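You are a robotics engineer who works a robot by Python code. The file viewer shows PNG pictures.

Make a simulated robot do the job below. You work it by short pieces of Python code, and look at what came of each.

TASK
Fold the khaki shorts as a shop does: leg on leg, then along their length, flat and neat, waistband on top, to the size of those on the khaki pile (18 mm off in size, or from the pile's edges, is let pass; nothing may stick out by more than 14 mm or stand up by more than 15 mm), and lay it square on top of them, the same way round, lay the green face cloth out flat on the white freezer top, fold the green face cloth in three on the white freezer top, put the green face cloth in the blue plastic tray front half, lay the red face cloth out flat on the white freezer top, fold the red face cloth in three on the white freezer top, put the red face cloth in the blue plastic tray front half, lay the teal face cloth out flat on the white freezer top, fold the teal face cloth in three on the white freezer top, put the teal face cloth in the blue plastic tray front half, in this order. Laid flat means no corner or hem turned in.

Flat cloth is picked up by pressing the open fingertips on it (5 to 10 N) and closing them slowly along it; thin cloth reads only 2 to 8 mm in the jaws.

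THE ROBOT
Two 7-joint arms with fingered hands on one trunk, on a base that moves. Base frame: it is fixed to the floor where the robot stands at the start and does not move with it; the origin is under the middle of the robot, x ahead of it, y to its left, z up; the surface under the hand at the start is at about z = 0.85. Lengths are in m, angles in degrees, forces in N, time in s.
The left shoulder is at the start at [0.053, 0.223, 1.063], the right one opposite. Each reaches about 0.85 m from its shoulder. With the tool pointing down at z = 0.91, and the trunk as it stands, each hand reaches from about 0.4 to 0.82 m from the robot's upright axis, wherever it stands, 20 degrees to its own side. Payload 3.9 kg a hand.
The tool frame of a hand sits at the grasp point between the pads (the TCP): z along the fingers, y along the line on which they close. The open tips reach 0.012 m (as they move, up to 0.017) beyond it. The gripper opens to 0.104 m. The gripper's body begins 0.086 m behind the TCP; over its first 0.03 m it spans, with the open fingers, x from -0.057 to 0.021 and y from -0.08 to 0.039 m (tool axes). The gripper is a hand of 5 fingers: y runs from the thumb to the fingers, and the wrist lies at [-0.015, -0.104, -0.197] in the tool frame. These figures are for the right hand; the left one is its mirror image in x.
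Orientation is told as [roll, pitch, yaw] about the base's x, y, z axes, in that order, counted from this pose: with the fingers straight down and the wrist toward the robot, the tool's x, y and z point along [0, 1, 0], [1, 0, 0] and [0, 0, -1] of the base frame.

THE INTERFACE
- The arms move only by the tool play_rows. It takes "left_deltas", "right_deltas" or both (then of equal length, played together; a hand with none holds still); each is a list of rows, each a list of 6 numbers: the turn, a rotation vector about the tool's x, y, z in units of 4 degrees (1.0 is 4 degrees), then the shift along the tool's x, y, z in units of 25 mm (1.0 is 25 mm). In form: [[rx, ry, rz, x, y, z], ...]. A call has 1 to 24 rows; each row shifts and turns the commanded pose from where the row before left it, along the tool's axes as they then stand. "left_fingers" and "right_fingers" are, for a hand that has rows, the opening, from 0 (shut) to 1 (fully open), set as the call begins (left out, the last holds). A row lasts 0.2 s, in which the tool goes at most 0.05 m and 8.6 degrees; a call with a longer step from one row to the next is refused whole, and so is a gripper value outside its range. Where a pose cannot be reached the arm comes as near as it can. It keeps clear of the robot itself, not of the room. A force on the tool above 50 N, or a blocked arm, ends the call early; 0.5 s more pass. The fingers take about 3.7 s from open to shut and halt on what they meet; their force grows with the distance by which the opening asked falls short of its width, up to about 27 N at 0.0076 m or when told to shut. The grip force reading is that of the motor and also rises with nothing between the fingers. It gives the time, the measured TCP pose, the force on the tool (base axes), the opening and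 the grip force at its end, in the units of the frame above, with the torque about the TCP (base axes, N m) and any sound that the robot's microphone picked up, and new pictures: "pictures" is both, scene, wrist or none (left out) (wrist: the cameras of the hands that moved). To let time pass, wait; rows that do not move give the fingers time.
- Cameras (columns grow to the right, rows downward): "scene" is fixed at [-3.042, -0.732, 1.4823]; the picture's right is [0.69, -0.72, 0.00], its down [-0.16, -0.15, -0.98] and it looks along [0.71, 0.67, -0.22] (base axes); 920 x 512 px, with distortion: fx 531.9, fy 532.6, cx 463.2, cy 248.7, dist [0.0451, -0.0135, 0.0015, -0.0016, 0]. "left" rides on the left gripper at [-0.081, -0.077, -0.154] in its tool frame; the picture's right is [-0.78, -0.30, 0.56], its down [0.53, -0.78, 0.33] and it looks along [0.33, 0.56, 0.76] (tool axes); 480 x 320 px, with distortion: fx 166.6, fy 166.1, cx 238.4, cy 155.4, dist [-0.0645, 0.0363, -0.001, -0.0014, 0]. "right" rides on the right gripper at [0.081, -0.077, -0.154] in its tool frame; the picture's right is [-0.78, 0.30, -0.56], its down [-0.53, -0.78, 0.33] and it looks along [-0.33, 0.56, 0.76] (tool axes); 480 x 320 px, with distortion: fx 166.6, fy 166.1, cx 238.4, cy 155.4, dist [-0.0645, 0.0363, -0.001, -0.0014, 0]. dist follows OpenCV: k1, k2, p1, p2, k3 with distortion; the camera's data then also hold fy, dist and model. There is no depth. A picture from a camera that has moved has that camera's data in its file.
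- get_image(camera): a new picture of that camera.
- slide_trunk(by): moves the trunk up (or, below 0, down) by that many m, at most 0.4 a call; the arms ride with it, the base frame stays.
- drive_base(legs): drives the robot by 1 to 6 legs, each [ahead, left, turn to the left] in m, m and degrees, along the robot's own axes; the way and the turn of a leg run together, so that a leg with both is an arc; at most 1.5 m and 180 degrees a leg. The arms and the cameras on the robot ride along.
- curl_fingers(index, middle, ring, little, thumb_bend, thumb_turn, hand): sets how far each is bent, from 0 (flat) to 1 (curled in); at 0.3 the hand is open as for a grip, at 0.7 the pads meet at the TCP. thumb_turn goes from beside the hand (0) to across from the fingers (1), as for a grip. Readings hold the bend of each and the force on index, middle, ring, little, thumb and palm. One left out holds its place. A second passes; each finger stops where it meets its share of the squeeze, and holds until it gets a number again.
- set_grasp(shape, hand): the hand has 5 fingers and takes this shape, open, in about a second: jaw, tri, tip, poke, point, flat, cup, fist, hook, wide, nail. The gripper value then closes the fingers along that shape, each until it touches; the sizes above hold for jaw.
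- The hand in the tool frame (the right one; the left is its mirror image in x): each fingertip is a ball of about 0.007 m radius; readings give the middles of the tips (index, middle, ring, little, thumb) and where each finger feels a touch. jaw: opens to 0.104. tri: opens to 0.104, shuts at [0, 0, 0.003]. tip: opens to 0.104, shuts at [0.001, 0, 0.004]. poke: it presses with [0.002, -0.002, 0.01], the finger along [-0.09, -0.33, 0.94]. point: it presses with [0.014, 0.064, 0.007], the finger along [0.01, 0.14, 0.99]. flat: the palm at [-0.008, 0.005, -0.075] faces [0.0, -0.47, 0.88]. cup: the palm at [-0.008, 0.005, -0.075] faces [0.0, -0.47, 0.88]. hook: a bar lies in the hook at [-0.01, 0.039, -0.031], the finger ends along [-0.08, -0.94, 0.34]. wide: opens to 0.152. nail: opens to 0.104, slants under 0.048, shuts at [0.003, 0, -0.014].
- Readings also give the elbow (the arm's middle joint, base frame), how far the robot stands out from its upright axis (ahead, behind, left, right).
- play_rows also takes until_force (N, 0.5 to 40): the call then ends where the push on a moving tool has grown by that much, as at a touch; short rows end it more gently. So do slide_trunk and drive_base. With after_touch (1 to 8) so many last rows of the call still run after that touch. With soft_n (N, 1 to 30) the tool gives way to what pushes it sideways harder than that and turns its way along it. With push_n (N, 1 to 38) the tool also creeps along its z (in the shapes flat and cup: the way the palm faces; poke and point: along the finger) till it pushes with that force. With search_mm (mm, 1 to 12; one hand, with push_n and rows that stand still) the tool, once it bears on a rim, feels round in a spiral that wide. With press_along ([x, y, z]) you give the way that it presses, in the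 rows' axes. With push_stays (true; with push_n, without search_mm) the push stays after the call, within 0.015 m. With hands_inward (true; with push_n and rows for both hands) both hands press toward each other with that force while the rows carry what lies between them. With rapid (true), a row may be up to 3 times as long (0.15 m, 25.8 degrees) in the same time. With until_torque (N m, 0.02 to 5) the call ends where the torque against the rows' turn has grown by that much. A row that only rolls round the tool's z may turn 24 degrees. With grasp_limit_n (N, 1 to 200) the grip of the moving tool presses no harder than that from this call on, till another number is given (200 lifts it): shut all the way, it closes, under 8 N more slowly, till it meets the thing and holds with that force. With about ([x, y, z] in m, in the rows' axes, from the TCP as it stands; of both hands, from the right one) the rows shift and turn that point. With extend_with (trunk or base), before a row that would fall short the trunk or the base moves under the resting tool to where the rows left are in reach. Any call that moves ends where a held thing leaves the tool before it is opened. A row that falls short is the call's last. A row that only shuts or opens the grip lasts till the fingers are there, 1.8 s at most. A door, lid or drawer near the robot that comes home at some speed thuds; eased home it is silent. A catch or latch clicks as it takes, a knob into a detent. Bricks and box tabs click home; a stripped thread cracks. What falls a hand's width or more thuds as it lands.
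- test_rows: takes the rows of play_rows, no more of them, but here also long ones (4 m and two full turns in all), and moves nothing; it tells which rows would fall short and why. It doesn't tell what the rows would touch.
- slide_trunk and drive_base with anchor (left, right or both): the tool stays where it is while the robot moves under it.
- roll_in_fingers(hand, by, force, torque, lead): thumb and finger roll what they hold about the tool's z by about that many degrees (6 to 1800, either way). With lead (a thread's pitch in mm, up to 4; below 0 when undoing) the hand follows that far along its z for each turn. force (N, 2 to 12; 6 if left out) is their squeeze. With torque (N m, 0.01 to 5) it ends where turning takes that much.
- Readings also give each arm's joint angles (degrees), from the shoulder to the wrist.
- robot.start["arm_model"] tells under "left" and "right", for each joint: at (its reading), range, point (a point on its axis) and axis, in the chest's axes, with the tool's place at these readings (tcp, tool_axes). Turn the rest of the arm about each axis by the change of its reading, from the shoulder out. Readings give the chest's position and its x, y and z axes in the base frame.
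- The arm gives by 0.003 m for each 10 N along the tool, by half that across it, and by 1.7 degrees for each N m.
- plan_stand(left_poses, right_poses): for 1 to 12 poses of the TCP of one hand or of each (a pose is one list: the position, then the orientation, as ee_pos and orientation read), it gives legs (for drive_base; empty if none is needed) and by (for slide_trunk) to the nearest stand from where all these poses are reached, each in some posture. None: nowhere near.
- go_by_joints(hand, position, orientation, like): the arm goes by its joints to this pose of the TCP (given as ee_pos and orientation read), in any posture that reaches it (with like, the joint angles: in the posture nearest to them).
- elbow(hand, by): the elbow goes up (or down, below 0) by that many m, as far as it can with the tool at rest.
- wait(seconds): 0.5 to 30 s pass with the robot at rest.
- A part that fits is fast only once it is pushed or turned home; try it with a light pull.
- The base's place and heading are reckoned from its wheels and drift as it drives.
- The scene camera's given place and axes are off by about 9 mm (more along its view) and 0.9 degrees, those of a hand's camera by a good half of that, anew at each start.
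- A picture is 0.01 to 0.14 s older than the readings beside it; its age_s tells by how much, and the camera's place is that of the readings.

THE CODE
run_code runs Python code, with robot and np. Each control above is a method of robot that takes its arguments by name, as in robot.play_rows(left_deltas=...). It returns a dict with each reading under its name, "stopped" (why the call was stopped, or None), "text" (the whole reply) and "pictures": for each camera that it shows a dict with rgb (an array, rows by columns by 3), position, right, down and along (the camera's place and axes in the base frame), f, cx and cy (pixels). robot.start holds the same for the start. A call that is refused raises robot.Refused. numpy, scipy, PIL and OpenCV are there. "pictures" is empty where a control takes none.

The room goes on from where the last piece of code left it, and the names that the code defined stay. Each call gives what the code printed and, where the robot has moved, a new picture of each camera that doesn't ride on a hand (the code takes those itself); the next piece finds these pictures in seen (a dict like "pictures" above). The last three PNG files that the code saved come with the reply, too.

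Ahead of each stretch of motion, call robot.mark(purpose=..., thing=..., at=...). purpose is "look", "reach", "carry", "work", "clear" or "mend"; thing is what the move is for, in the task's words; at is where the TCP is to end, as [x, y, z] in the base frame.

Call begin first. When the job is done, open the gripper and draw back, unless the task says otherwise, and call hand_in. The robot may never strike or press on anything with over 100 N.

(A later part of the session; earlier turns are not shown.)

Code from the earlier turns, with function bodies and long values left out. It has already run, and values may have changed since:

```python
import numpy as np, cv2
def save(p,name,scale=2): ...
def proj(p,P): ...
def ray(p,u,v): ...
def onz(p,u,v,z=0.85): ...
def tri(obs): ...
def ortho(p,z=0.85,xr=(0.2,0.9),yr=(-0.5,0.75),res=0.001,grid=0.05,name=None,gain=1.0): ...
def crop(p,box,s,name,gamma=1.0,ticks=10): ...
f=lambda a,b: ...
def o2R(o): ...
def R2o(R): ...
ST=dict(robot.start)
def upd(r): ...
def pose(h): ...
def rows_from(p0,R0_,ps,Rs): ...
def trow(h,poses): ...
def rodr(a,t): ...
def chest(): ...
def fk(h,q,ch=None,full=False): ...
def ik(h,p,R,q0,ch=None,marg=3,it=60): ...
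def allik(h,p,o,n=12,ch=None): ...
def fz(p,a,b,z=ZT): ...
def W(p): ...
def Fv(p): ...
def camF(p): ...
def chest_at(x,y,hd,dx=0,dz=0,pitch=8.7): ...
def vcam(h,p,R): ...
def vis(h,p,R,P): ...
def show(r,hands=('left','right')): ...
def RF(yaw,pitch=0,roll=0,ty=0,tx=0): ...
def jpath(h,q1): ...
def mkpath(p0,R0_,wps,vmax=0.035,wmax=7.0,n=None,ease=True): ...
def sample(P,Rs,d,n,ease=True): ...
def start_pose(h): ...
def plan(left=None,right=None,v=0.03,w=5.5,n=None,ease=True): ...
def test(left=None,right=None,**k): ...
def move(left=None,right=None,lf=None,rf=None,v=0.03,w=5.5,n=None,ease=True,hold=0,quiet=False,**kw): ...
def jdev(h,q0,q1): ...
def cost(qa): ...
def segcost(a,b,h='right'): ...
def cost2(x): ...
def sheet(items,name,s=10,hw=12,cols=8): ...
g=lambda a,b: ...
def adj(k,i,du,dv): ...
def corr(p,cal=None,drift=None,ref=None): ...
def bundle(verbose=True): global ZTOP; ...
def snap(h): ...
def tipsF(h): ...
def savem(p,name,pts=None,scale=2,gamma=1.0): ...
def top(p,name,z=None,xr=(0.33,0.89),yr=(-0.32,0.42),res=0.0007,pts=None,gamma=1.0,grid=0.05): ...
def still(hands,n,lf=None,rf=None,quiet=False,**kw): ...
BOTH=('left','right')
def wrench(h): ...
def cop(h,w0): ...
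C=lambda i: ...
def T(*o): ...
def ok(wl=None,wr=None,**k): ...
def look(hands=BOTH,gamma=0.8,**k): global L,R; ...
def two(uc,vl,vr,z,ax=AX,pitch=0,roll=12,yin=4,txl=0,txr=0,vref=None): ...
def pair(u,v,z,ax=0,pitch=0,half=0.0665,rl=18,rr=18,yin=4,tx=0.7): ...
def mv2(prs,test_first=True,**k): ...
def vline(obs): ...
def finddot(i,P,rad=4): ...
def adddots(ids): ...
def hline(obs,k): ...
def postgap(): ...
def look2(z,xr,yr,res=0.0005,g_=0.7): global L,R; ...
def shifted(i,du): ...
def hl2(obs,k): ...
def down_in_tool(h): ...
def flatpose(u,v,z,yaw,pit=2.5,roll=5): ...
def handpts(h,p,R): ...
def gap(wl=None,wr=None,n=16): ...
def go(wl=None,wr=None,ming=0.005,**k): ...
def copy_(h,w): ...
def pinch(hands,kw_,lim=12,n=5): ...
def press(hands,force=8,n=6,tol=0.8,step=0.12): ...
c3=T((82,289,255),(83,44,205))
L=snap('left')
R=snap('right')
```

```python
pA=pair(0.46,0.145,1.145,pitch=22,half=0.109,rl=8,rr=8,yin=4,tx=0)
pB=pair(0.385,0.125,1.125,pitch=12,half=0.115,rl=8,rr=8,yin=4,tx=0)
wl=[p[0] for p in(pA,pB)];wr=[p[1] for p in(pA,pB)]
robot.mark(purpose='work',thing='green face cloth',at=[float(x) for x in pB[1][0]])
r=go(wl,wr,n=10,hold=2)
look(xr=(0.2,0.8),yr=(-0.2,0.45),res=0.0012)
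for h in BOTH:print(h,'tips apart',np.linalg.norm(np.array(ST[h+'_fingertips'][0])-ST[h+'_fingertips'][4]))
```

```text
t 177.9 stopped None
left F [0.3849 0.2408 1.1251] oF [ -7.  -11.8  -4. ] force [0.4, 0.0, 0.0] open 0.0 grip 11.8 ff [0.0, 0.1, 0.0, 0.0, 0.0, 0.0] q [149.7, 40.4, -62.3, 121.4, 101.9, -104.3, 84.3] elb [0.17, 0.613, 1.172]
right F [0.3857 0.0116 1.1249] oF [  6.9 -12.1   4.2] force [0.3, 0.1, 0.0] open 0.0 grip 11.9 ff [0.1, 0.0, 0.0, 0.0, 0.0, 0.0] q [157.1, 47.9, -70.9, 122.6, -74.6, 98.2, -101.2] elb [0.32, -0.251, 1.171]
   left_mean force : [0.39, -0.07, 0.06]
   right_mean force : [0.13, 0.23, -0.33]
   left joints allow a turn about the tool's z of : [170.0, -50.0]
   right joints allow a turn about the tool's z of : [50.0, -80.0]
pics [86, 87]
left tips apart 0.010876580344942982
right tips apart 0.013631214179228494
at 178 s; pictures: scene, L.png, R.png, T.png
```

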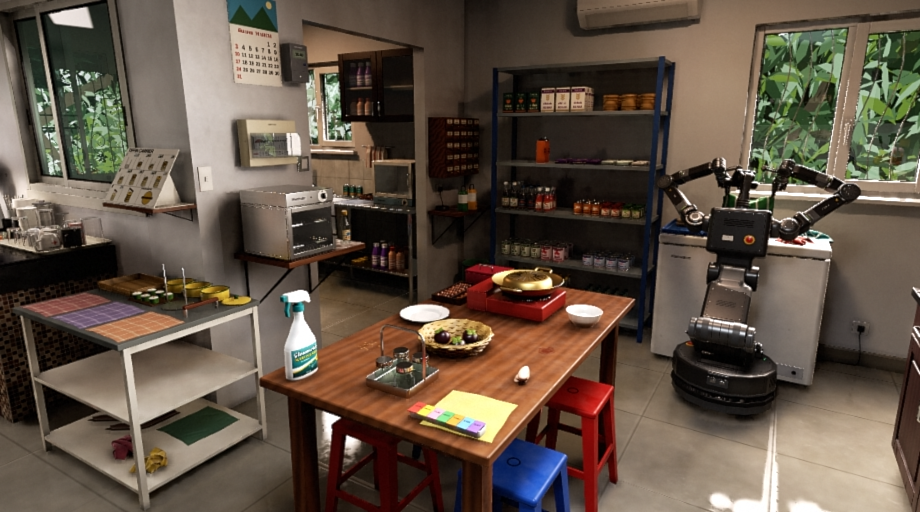

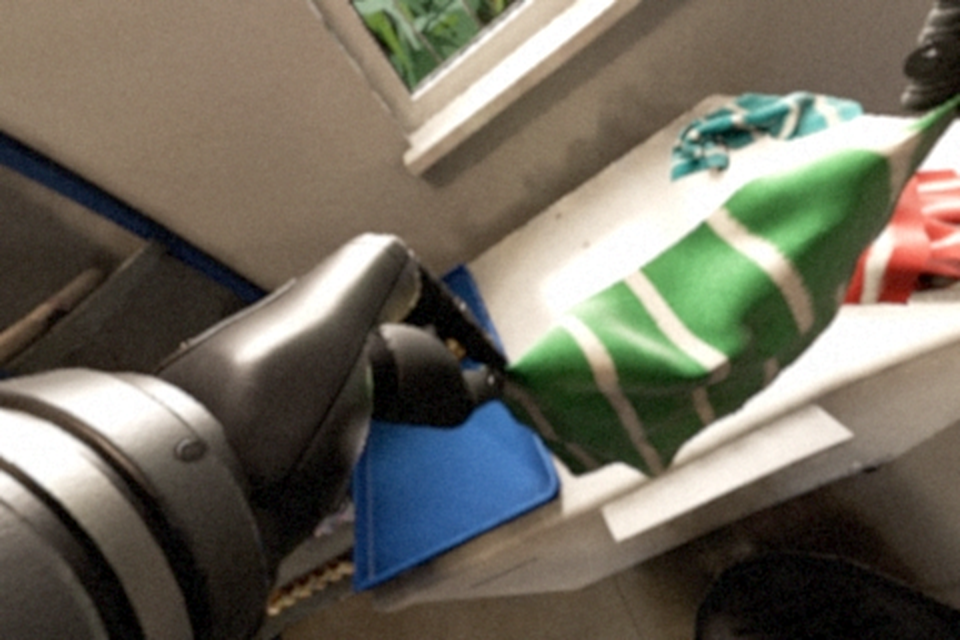

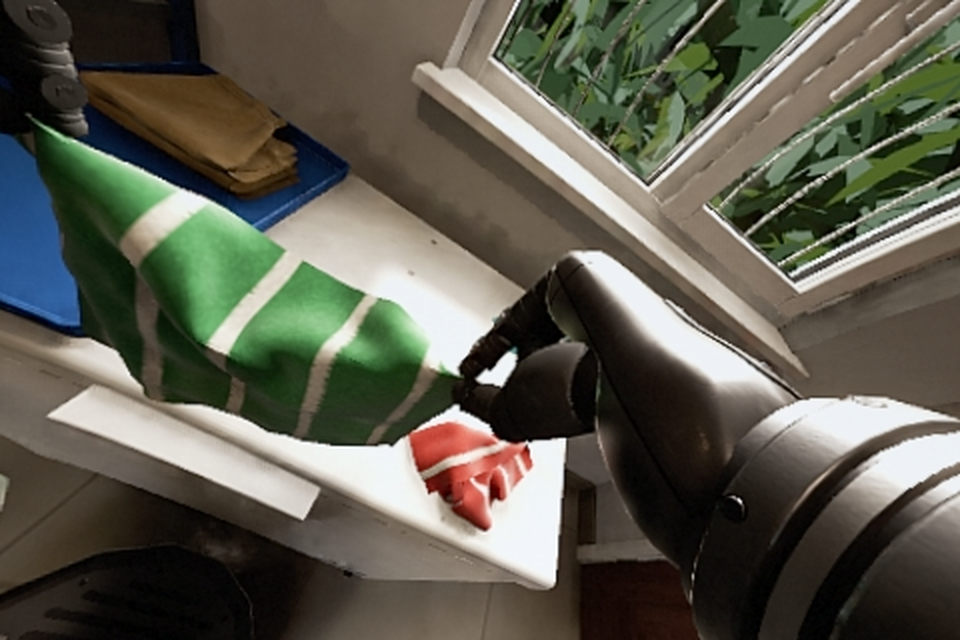

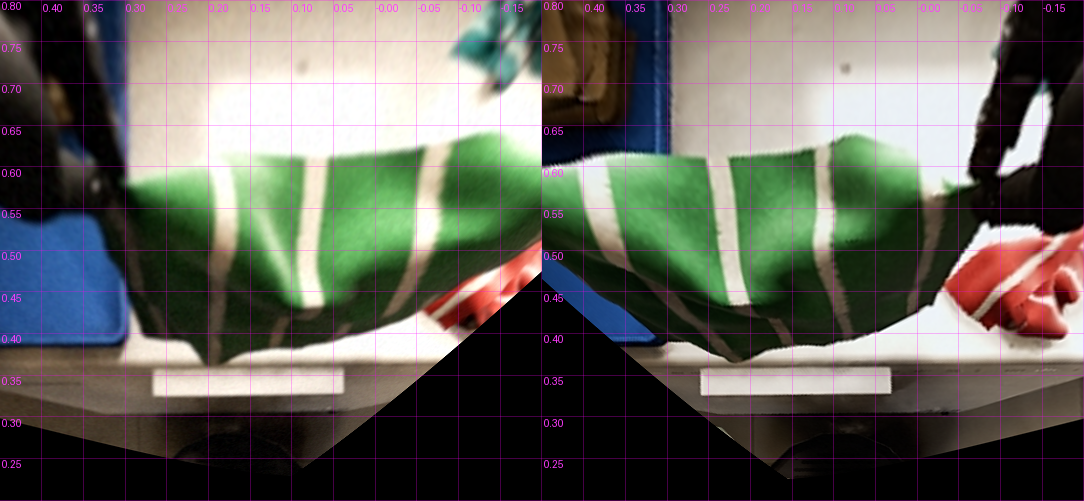

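```python
L=snap('left');R=snap('right');print(L['id'],R['id'])
crop(L,(240,120,450,260),5,'L.png',0.6);crop(R,(20,110,240,240),5,'R.png',0.6)
i,j=L['id'],R['id']
b2=T((i,*g(655,474)),(j,*g(153,398)))
b3=T((i,*g(708,424)),(j,*g(234,413)))
b4=T((i,*g(773,372)),(j,*g(301,436)))
t2=T((i,*g(568,317)),(j,*g(195,196)))
t3=T((i,*g(633,272)),(j,*g(294,255)))
t4=T((i,*g(715,213)),(j,*g(370,297)))
print([round(np.linalg.norm(a-b),4) for a,b in((t2,b2),(t3,b3),(t4,b4),(t2,t3),(t3,t4))])
```

```text
88 89
[0.3536 0.198  0.9049] [(-0.5, -0.8), (-0.8, 0.7)]
[0.3659 0.1364 0.9232] [(-0.6, -0.7), (-0.6, 0.7)]
[0.3692 0.0765 0.9489] [(0.4, 0.4), (0.3, -0.4)]
[0.4004 0.1898 1.11  ] [(-0.9, -1.5), (-1.2, 1.5)]
[0.4175 0.1397 1.0917] [(-0.6, -0.9), (-0.6, 0.9)]
[0.415  0.0848 1.1003] [(-0.5, -0.6), (-0.4, 0.6)]
[np.float64(0.2105), np.float64(0.1762), np.float64(0.1585), np.float64(0.056), np.float64(0.0556)]
at 179 s; pictures: L.png, R.png
```

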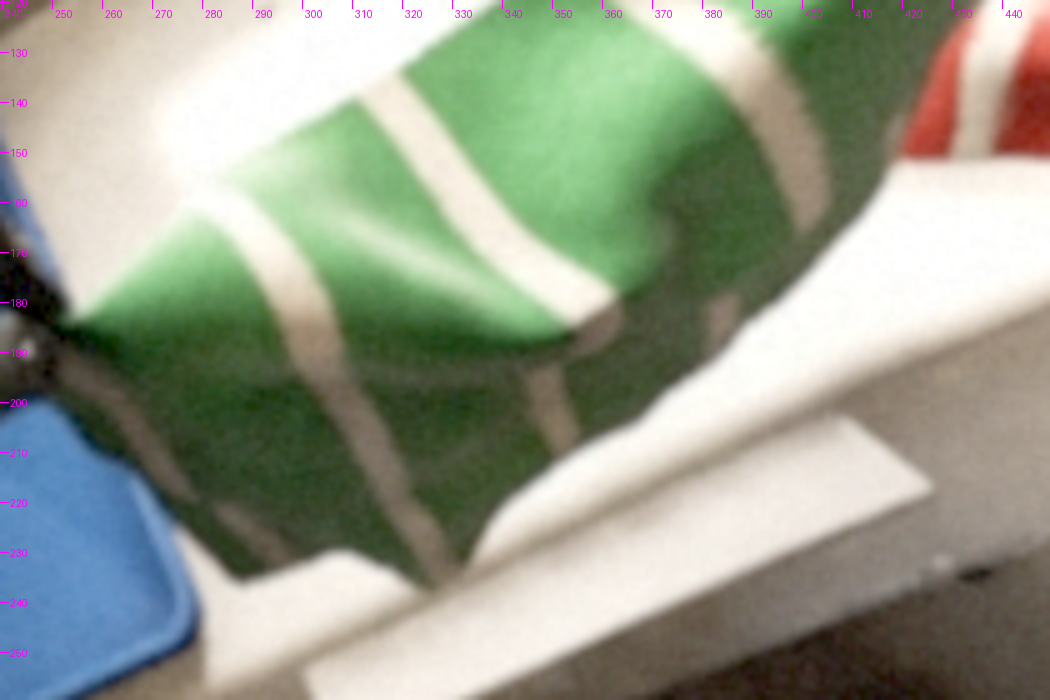

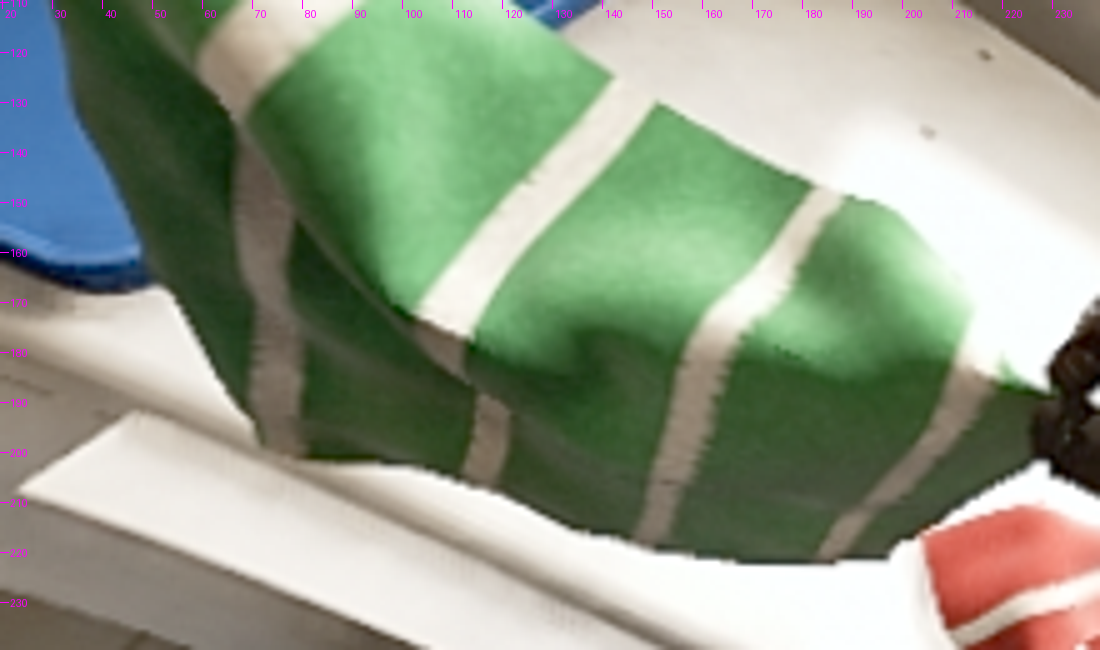

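```python
P=[pair(u,0.125,z,pitch=pt,half=0.116,rl=8,rr=8,yin=4,tx=0) for u,z,pt in((0.55,1.145,20),(0.70,1.14,25),(0.725,1.10,25),(0.69,1.04,24),(0.62,0.975,22))]
wl=[p[0] for p in P];wr=[p[1] for p in P]
robot.mark(purpose='work',thing='green face cloth',at=[float(x) for x in P[-1][1][0]])
r=go(wl,wr,n=22)
look(xr=(0.45,0.9),yr=(-0.1,0.35),res=0.0008)
```

```text
t 184.2 stopped None
left F [0.6197 0.2408 0.9752] oF [ -6.6 -22.1  -4.4] force [0.7, -0.2, 0.2] open 0.0 grip 12.2 ff [0.0, 0.0, 0.0, 0.0, 0.0, 0.0] q [120.2, 43.4, -81.8, 116.8, 54.3, -75.3, 74.3] elb [0.229, 0.637, 1.052]
right F [0.6194 0.0096 0.9738] oF [  6.8 -21.8   3.9] force [-0.1, 0.2, -0.2] open 0.0 grip 12.1 ff [0.0, 0.1, 0.0, 0.1, 0.0, 0.0] q [126.9, 48.6, -89.9, 117.9, -122.5, 69.4, -105.5] elb [0.394, -0.237, 1.07]
   left joints allow a turn about the tool's z of : [210.0, -120.0]
   right joints allow a turn about the tool's z of : [310.0, -40.0]
pics [90, 91]
at 184 s; pictures: scene, L.png, R.png, T.png
```

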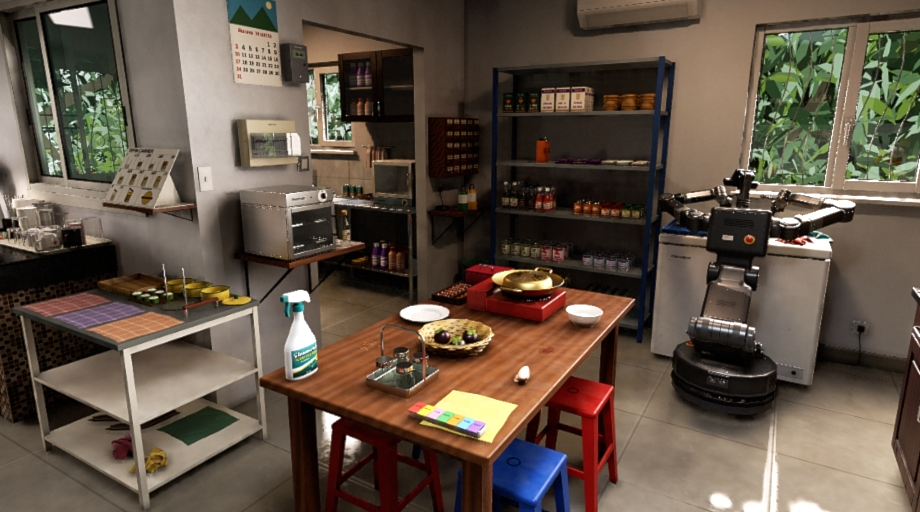

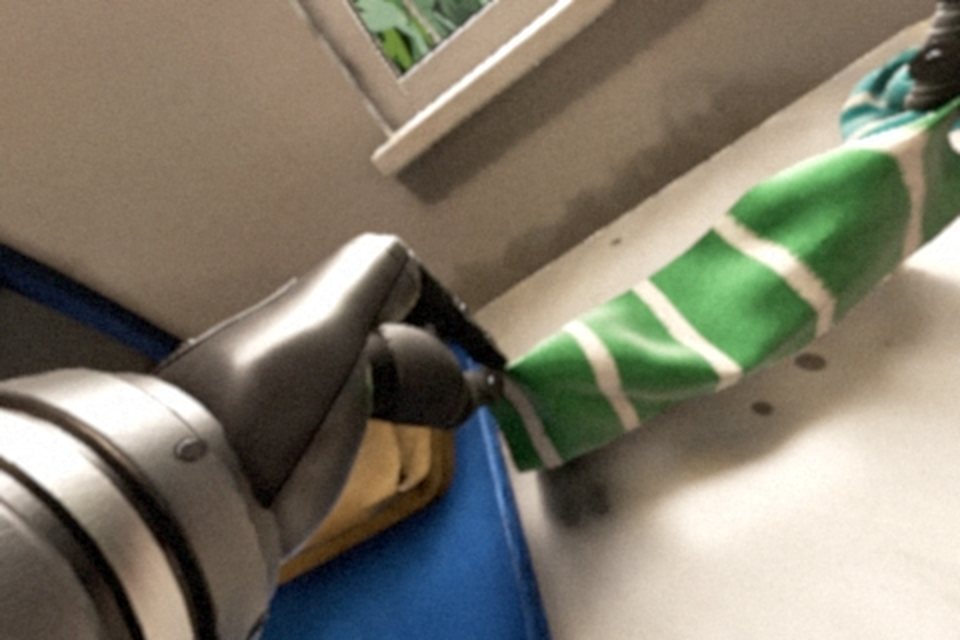

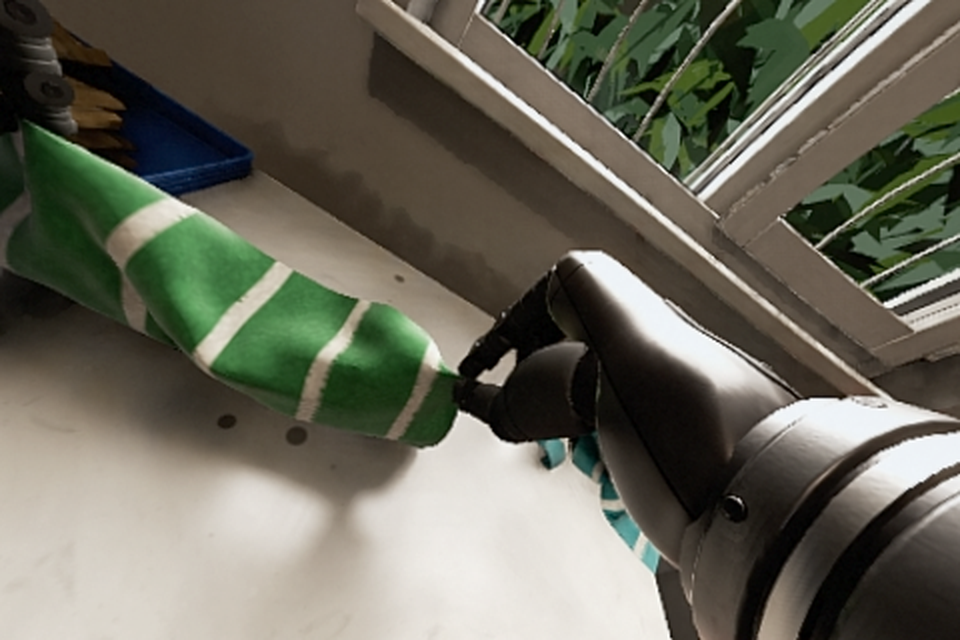

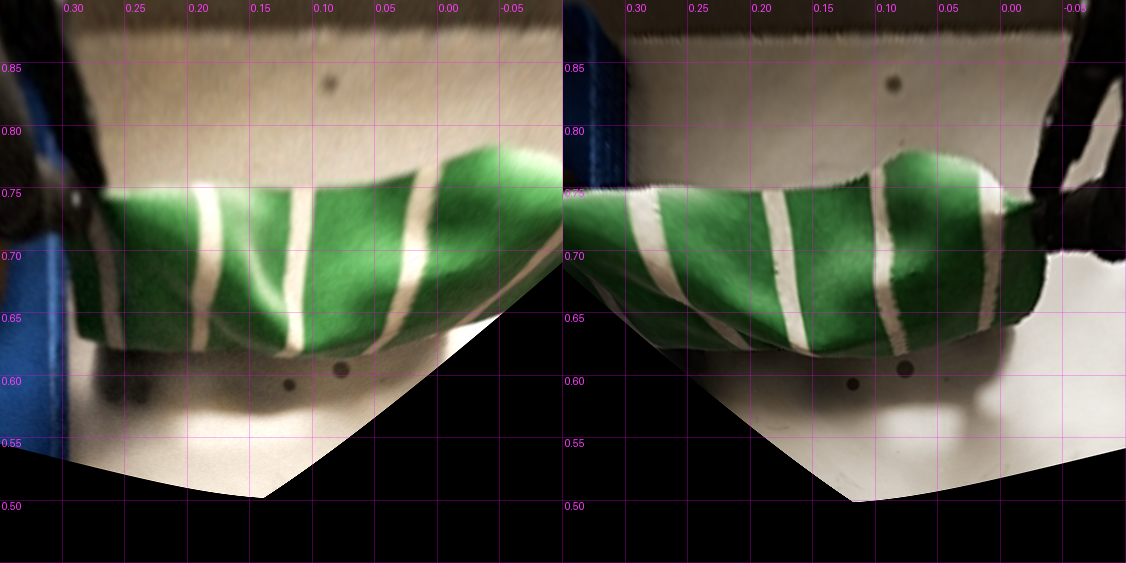

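```python
P=[pair(u,0.125,z,pitch=pt,half=0.117,rl=8,rr=8,yin=4,tx=0) for u,z,pt in((0.555,0.925,21),(0.50,0.89,20),(0.46,0.874,20))]
wl=[p[0] for p in P];wr=[p[1] for p in P]
robot.mark(purpose='work',thing='green face cloth',at=[float(x) for x in P[-1][1][0]])
r=go(wl,wr,n=10)
look(xr=(0.40,0.85),yr=(-0.07,0.32),res=0.0007,z=0.853)
```

```text
left hand would fall short: row 6, 7 (row 6: joint 4 at its end (1 is at the shoulder); short by 0.024 m and 0.0 degrees; the last pose is in reach with the trunk moved by 0.1 m; with extend_with the robot looks for a place from which the rows are in reach)
right hand would fall short: row 5, 6, 7 (row 5: joint 4 at its end (1 is at the shoulder); short by 0.008 m and 0.0 degrees; the last pose is in reach with the trunk moved by 0.1 m; with extend_with the robot looks for a place from which the rows are in reach)
left 
NOT MOVED
pics [92, 93]
at 184 s; pictures: scene, L.png, R.png, T.png
```

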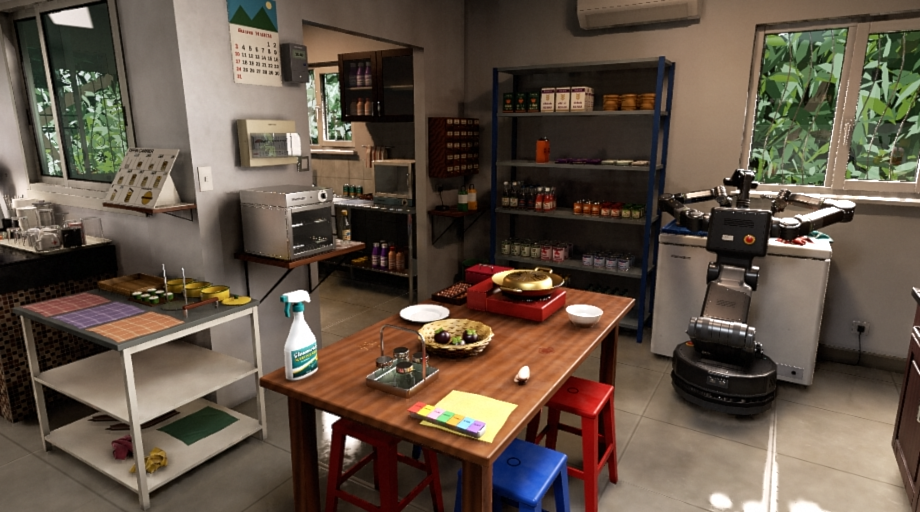

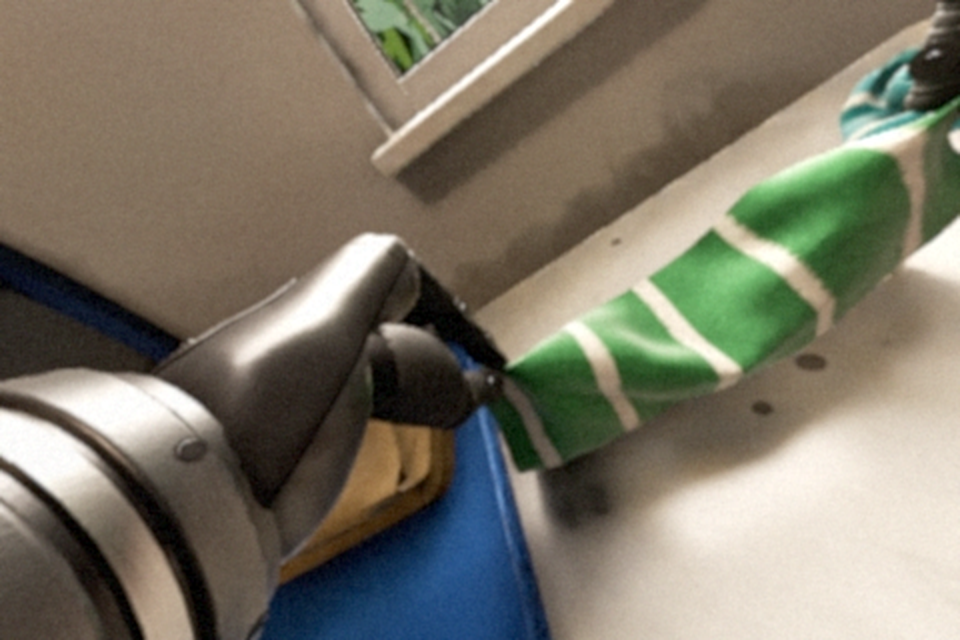

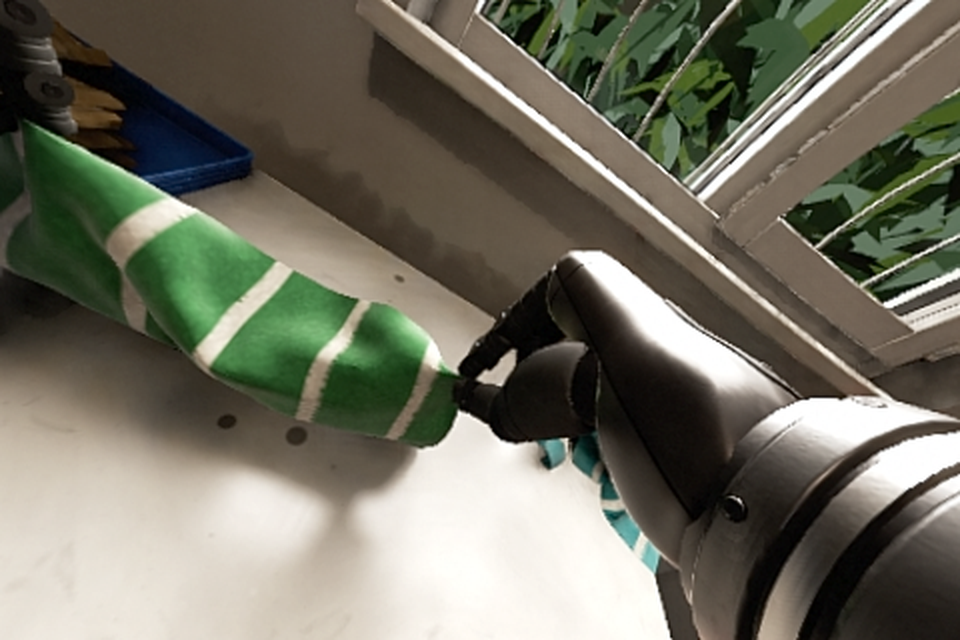

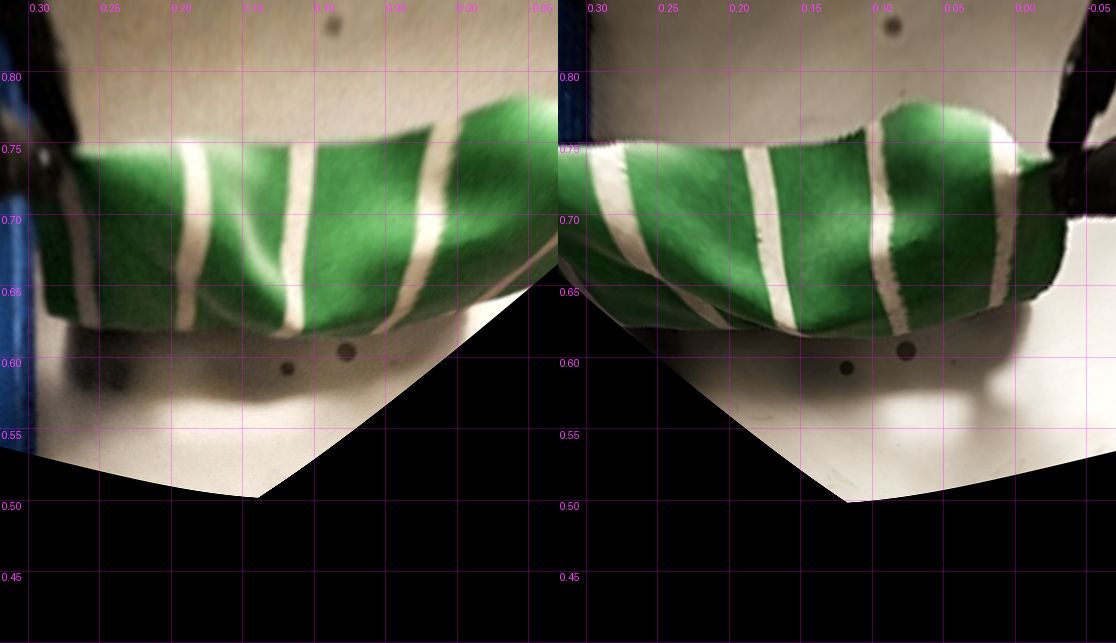

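```python
for pt,yin in((10,4),(5,4),(0,4),(5,15),(0,15),(-5,4),(10,25)):
    P=[pair(u,0.125,z,pitch=p_,half=0.117,rl=8,rr=8,yin=y_,tx=0) for u,z,p_,y_ in((0.555,0.925,(22+pt)/2,(4+yin)/2),(0.50,0.89,pt+2,yin),(0.46,0.874,pt,yin))]
    wl=[p[0] for p in P];wr=[p[1] for p in P]
    print(pt,yin,gap(wl,wr),ok(wl,wr))
```

```text
left hand would fall short: row 7 (row 7: joint 4 at its end (1 is at the shoulder); short by 0.006 m and 0.0 degrees; the last pose is in reach with the trunk moved by 0.05 m; with extend_with the robot looks for a place from which the rows are in reach)
right hand would fall short: row 7 (row 7: joint 4 at its end (1 is at the shoulder); short by 0.017 m and 1.0 degrees; the last pose is in reach with the trunk moved by 0.05 m; with extend_with the robot looks for a place from which the rows are in reach)
left 
10 4 0.057 False
5 4 0.057 True
0 4 0.057 True
5 15 0.059 True
0 15 0.059 True
-5 4 0.057 True
10 25 0.06 True
at 184 s; pictures: scene
```

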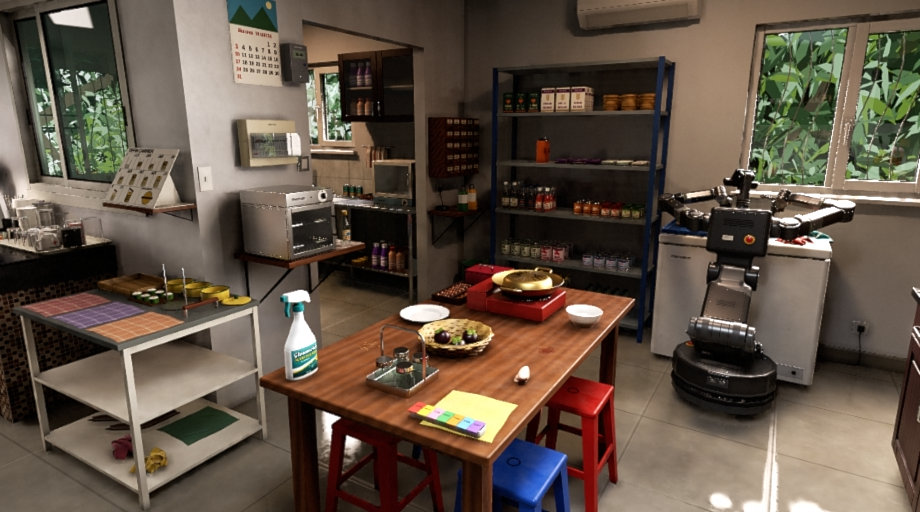

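```python
P=[pair(u,0.125,z,pitch=p_,half=0.117,rl=8,rr=8,yin=y_,tx=0) for u,z,p_,y_ in((0.555,0.925,12,6),(0.505,0.892,4,8),(0.47,0.876,1,8))]
wl=[p[0] for p in P];wr=[p[1] for p in P]
robot.mark(purpose='work',thing='green face cloth',at=[float(x) for x in P[-1][1][0]])
r=go(wl,wr,n=10)
look(xr=(0.40,0.85),yr=(-0.07,0.32),res=0.0007,z=0.853)
```

```text
t 186.9 stopped None
left F [0.4699 0.2416 0.8764] oF [-7.9 -1.  -8. ] force [0.5, -0.1, 0.0] open 0.0 grip 11.6 ff [0.1, 0.0, 0.1, 0.0, 0.1, 0.0] q [115.8, 49.2, -81.2, 136.7, 70.6, -83.2, 83.7] elb [0.206, 0.657, 1.03]
right F [0.4699 0.0068 0.8764] oF [ 7.7 -0.8  8.1] force [0.0, 0.3, -0.2] open 0.0 grip 12.2 ff [0.0, 0.0, 0.0, 0.0, 0.0, 0.0] q [124.7, 56.4, -90.6, 137.8, -106.4, 76.1, -100.1] elb [0.373, -0.271, 1.05]
   left joints allow a turn about the tool's z of : [240.0, -140.0]
   right joints allow a turn about the tool's z of : [310.0, -40.0]
pics [94, 95]
at 187 s; pictures: scene, L.png, R.png, T.png
```

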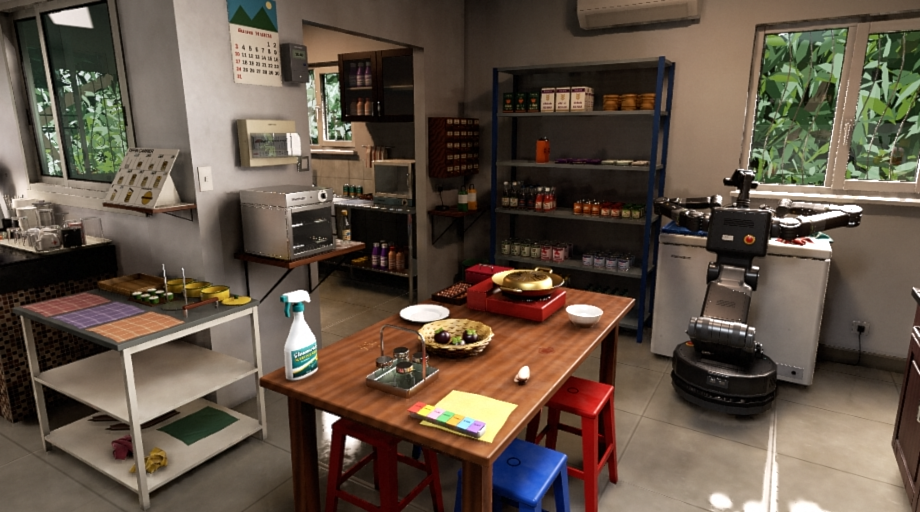

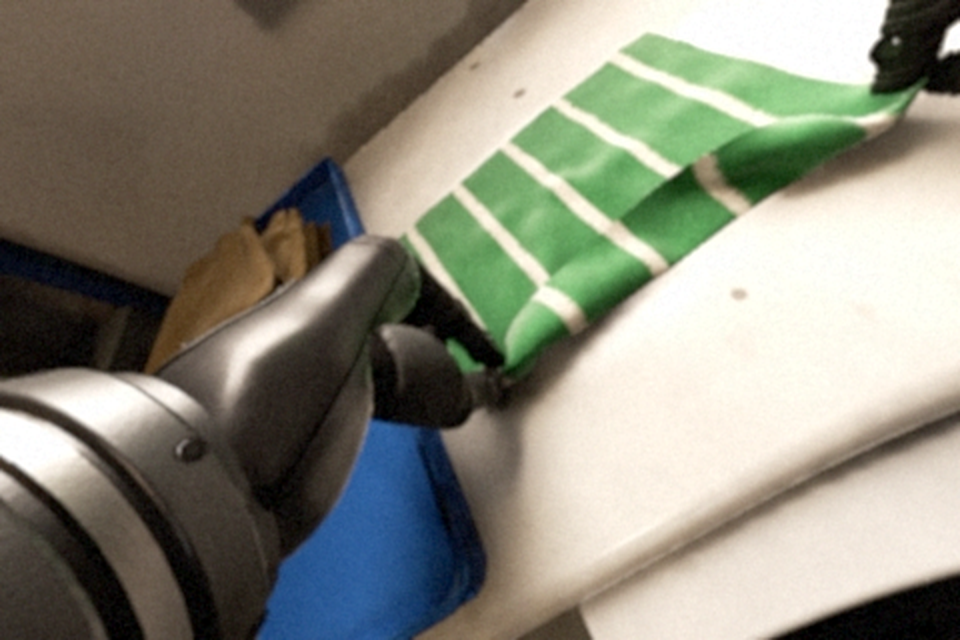

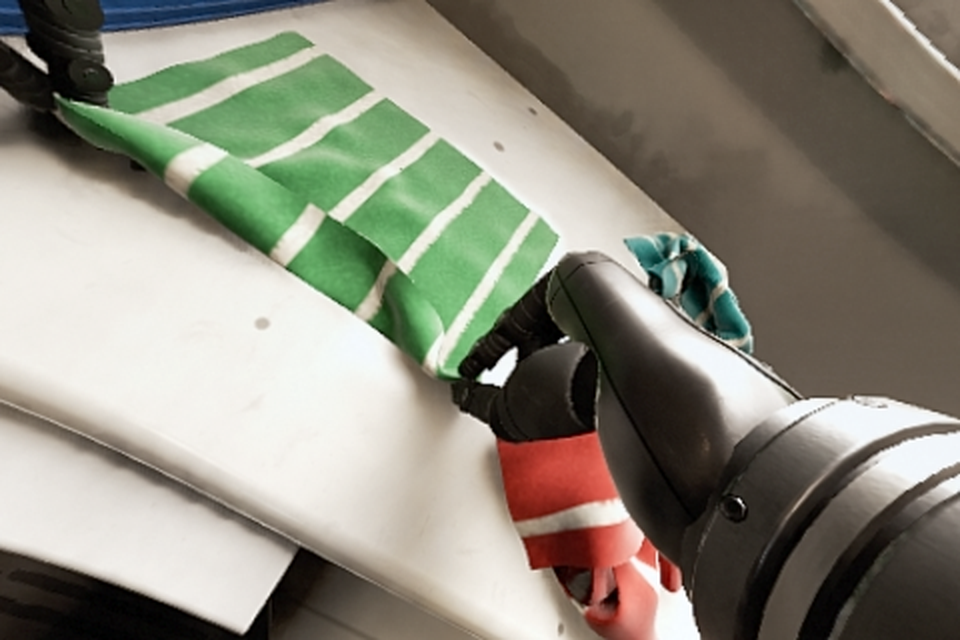

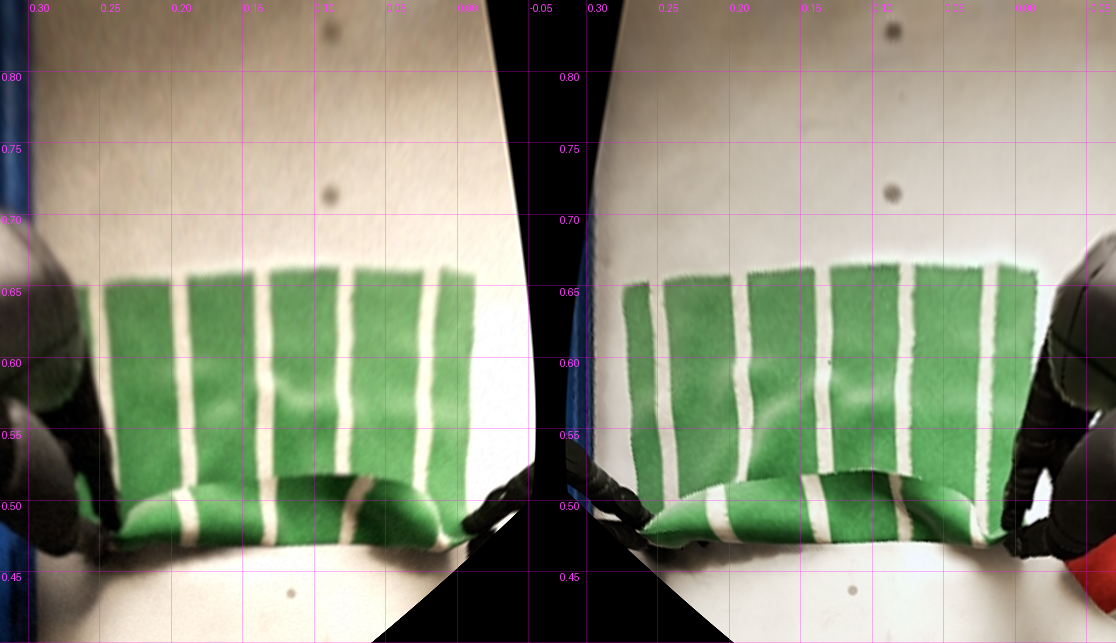

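```python
crop(L,(220,10,480,210),4,'L.png',0.8);crop(R,(10,10,290,210),4,'R.png',0.8)
i,j=94,95
h3=T((i,*g(614,224)),(j,*g(319,208)))
h4=T((i,*g(702,158)),(j,*g(392,264)))
h2=T((i,*g(540,290)),(j,*g(216,147)))
f3=T((i,*g(660,270)),(j,*g(279,260)))
e3=T((i,*g(506,147)),(j,*g(434,133)))
eR=T((i,*g(646,33)),(j,*g(558,235)))
```

```text
[0.5053 0.1357 0.8691] [(-0.9, -1.1), (-0.8, 1.1)]
[0.5    0.0806 0.8761] [(-0.5, -0.6), (-0.4, 0.6)]
[0.495  0.1939 0.8732] [(-0.7, -0.8), (-0.7, 0.9)]
[0.4705 0.1332 0.8541] [(-0.6, -0.6), (-0.5, 0.6)]
[0.6611 0.1366 0.8512] [(-0.7, -0.9), (-0.6, 1.0)]
[ 0.6603 -0.0136  0.8518] [(-0.3, -0.7), (-0.4, 0.5)]
at 187 s; pictures: L.png, R.png
```

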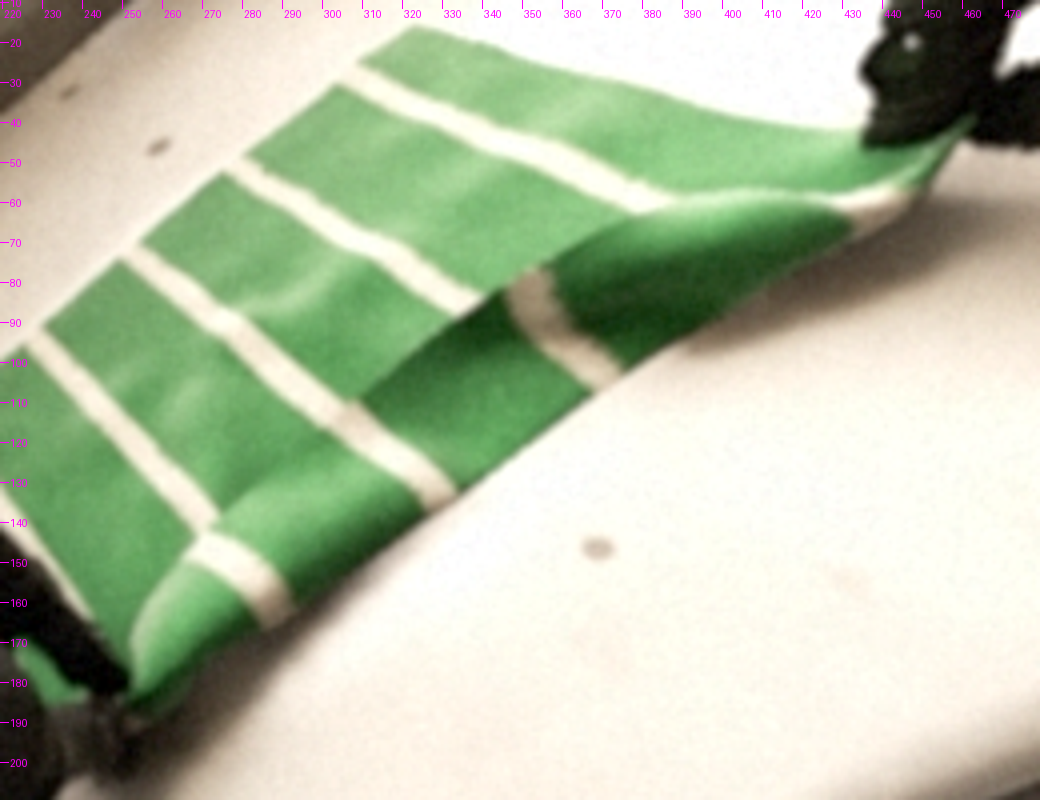

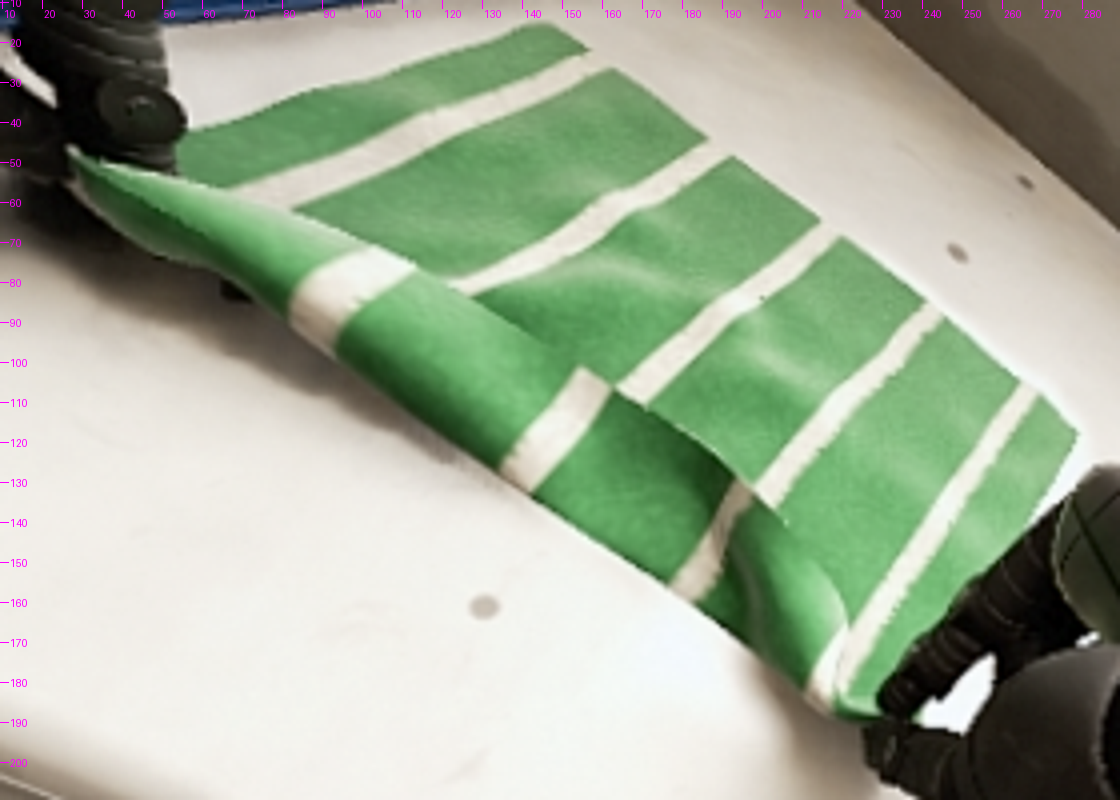

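```python
P=[pair(u,0.1195,z,pitch=0,half=hf,rl=8,rr=8,yin=y_,tx=0) for u,z,hf,y_ in((0.466,0.884,0.124,11),(0.452,0.874,0.126,14))]
wl=[p[0] for p in P];wr=[p[1] for p in P]
robot.mark(purpose='work',thing='green face cloth',at=[float(x) for x in P[-1][1][0]])
r=go(wl,wr,n=6)
look(xr=(0.38,0.72),yr=(-0.07,0.32),res=0.0007,z=0.853)
```

```text
t 188.8 stopped None
left F [0.4521 0.2451 0.8744] oF [ -8.   -0.2 -13.8] force [0.5, 0.0, 0.1] open 0.0 grip 12.2 ff [0.0, 0.0, 0.0, 0.0, 0.1, 0.0] q [116.5, 52.4, -81.0, 138.9, 74.0, -79.5, 78.1] elb [0.19, 0.667, 1.029]
right F [ 0.452  -0.0065  0.8741] oF [ 8.  -0.1 14.2] force [0.2, 0.0, 0.2] open 0.0 grip 12.2 ff [0.1, 0.1, 0.0, 0.0, 0.0, 0.0] q [124.0, 62.3, -89.2, 139.9, -102.4, 72.5, -109.4] elb [0.352, -0.296, 1.038]
   left joints allow a turn about the tool's z of : [240.0, -140.0]
   right joints allow a turn about the tool's z of : [310.0, -40.0]
pics [96, 97]
at 189 s; pictures: scene, L.png, R.png, T.png
```

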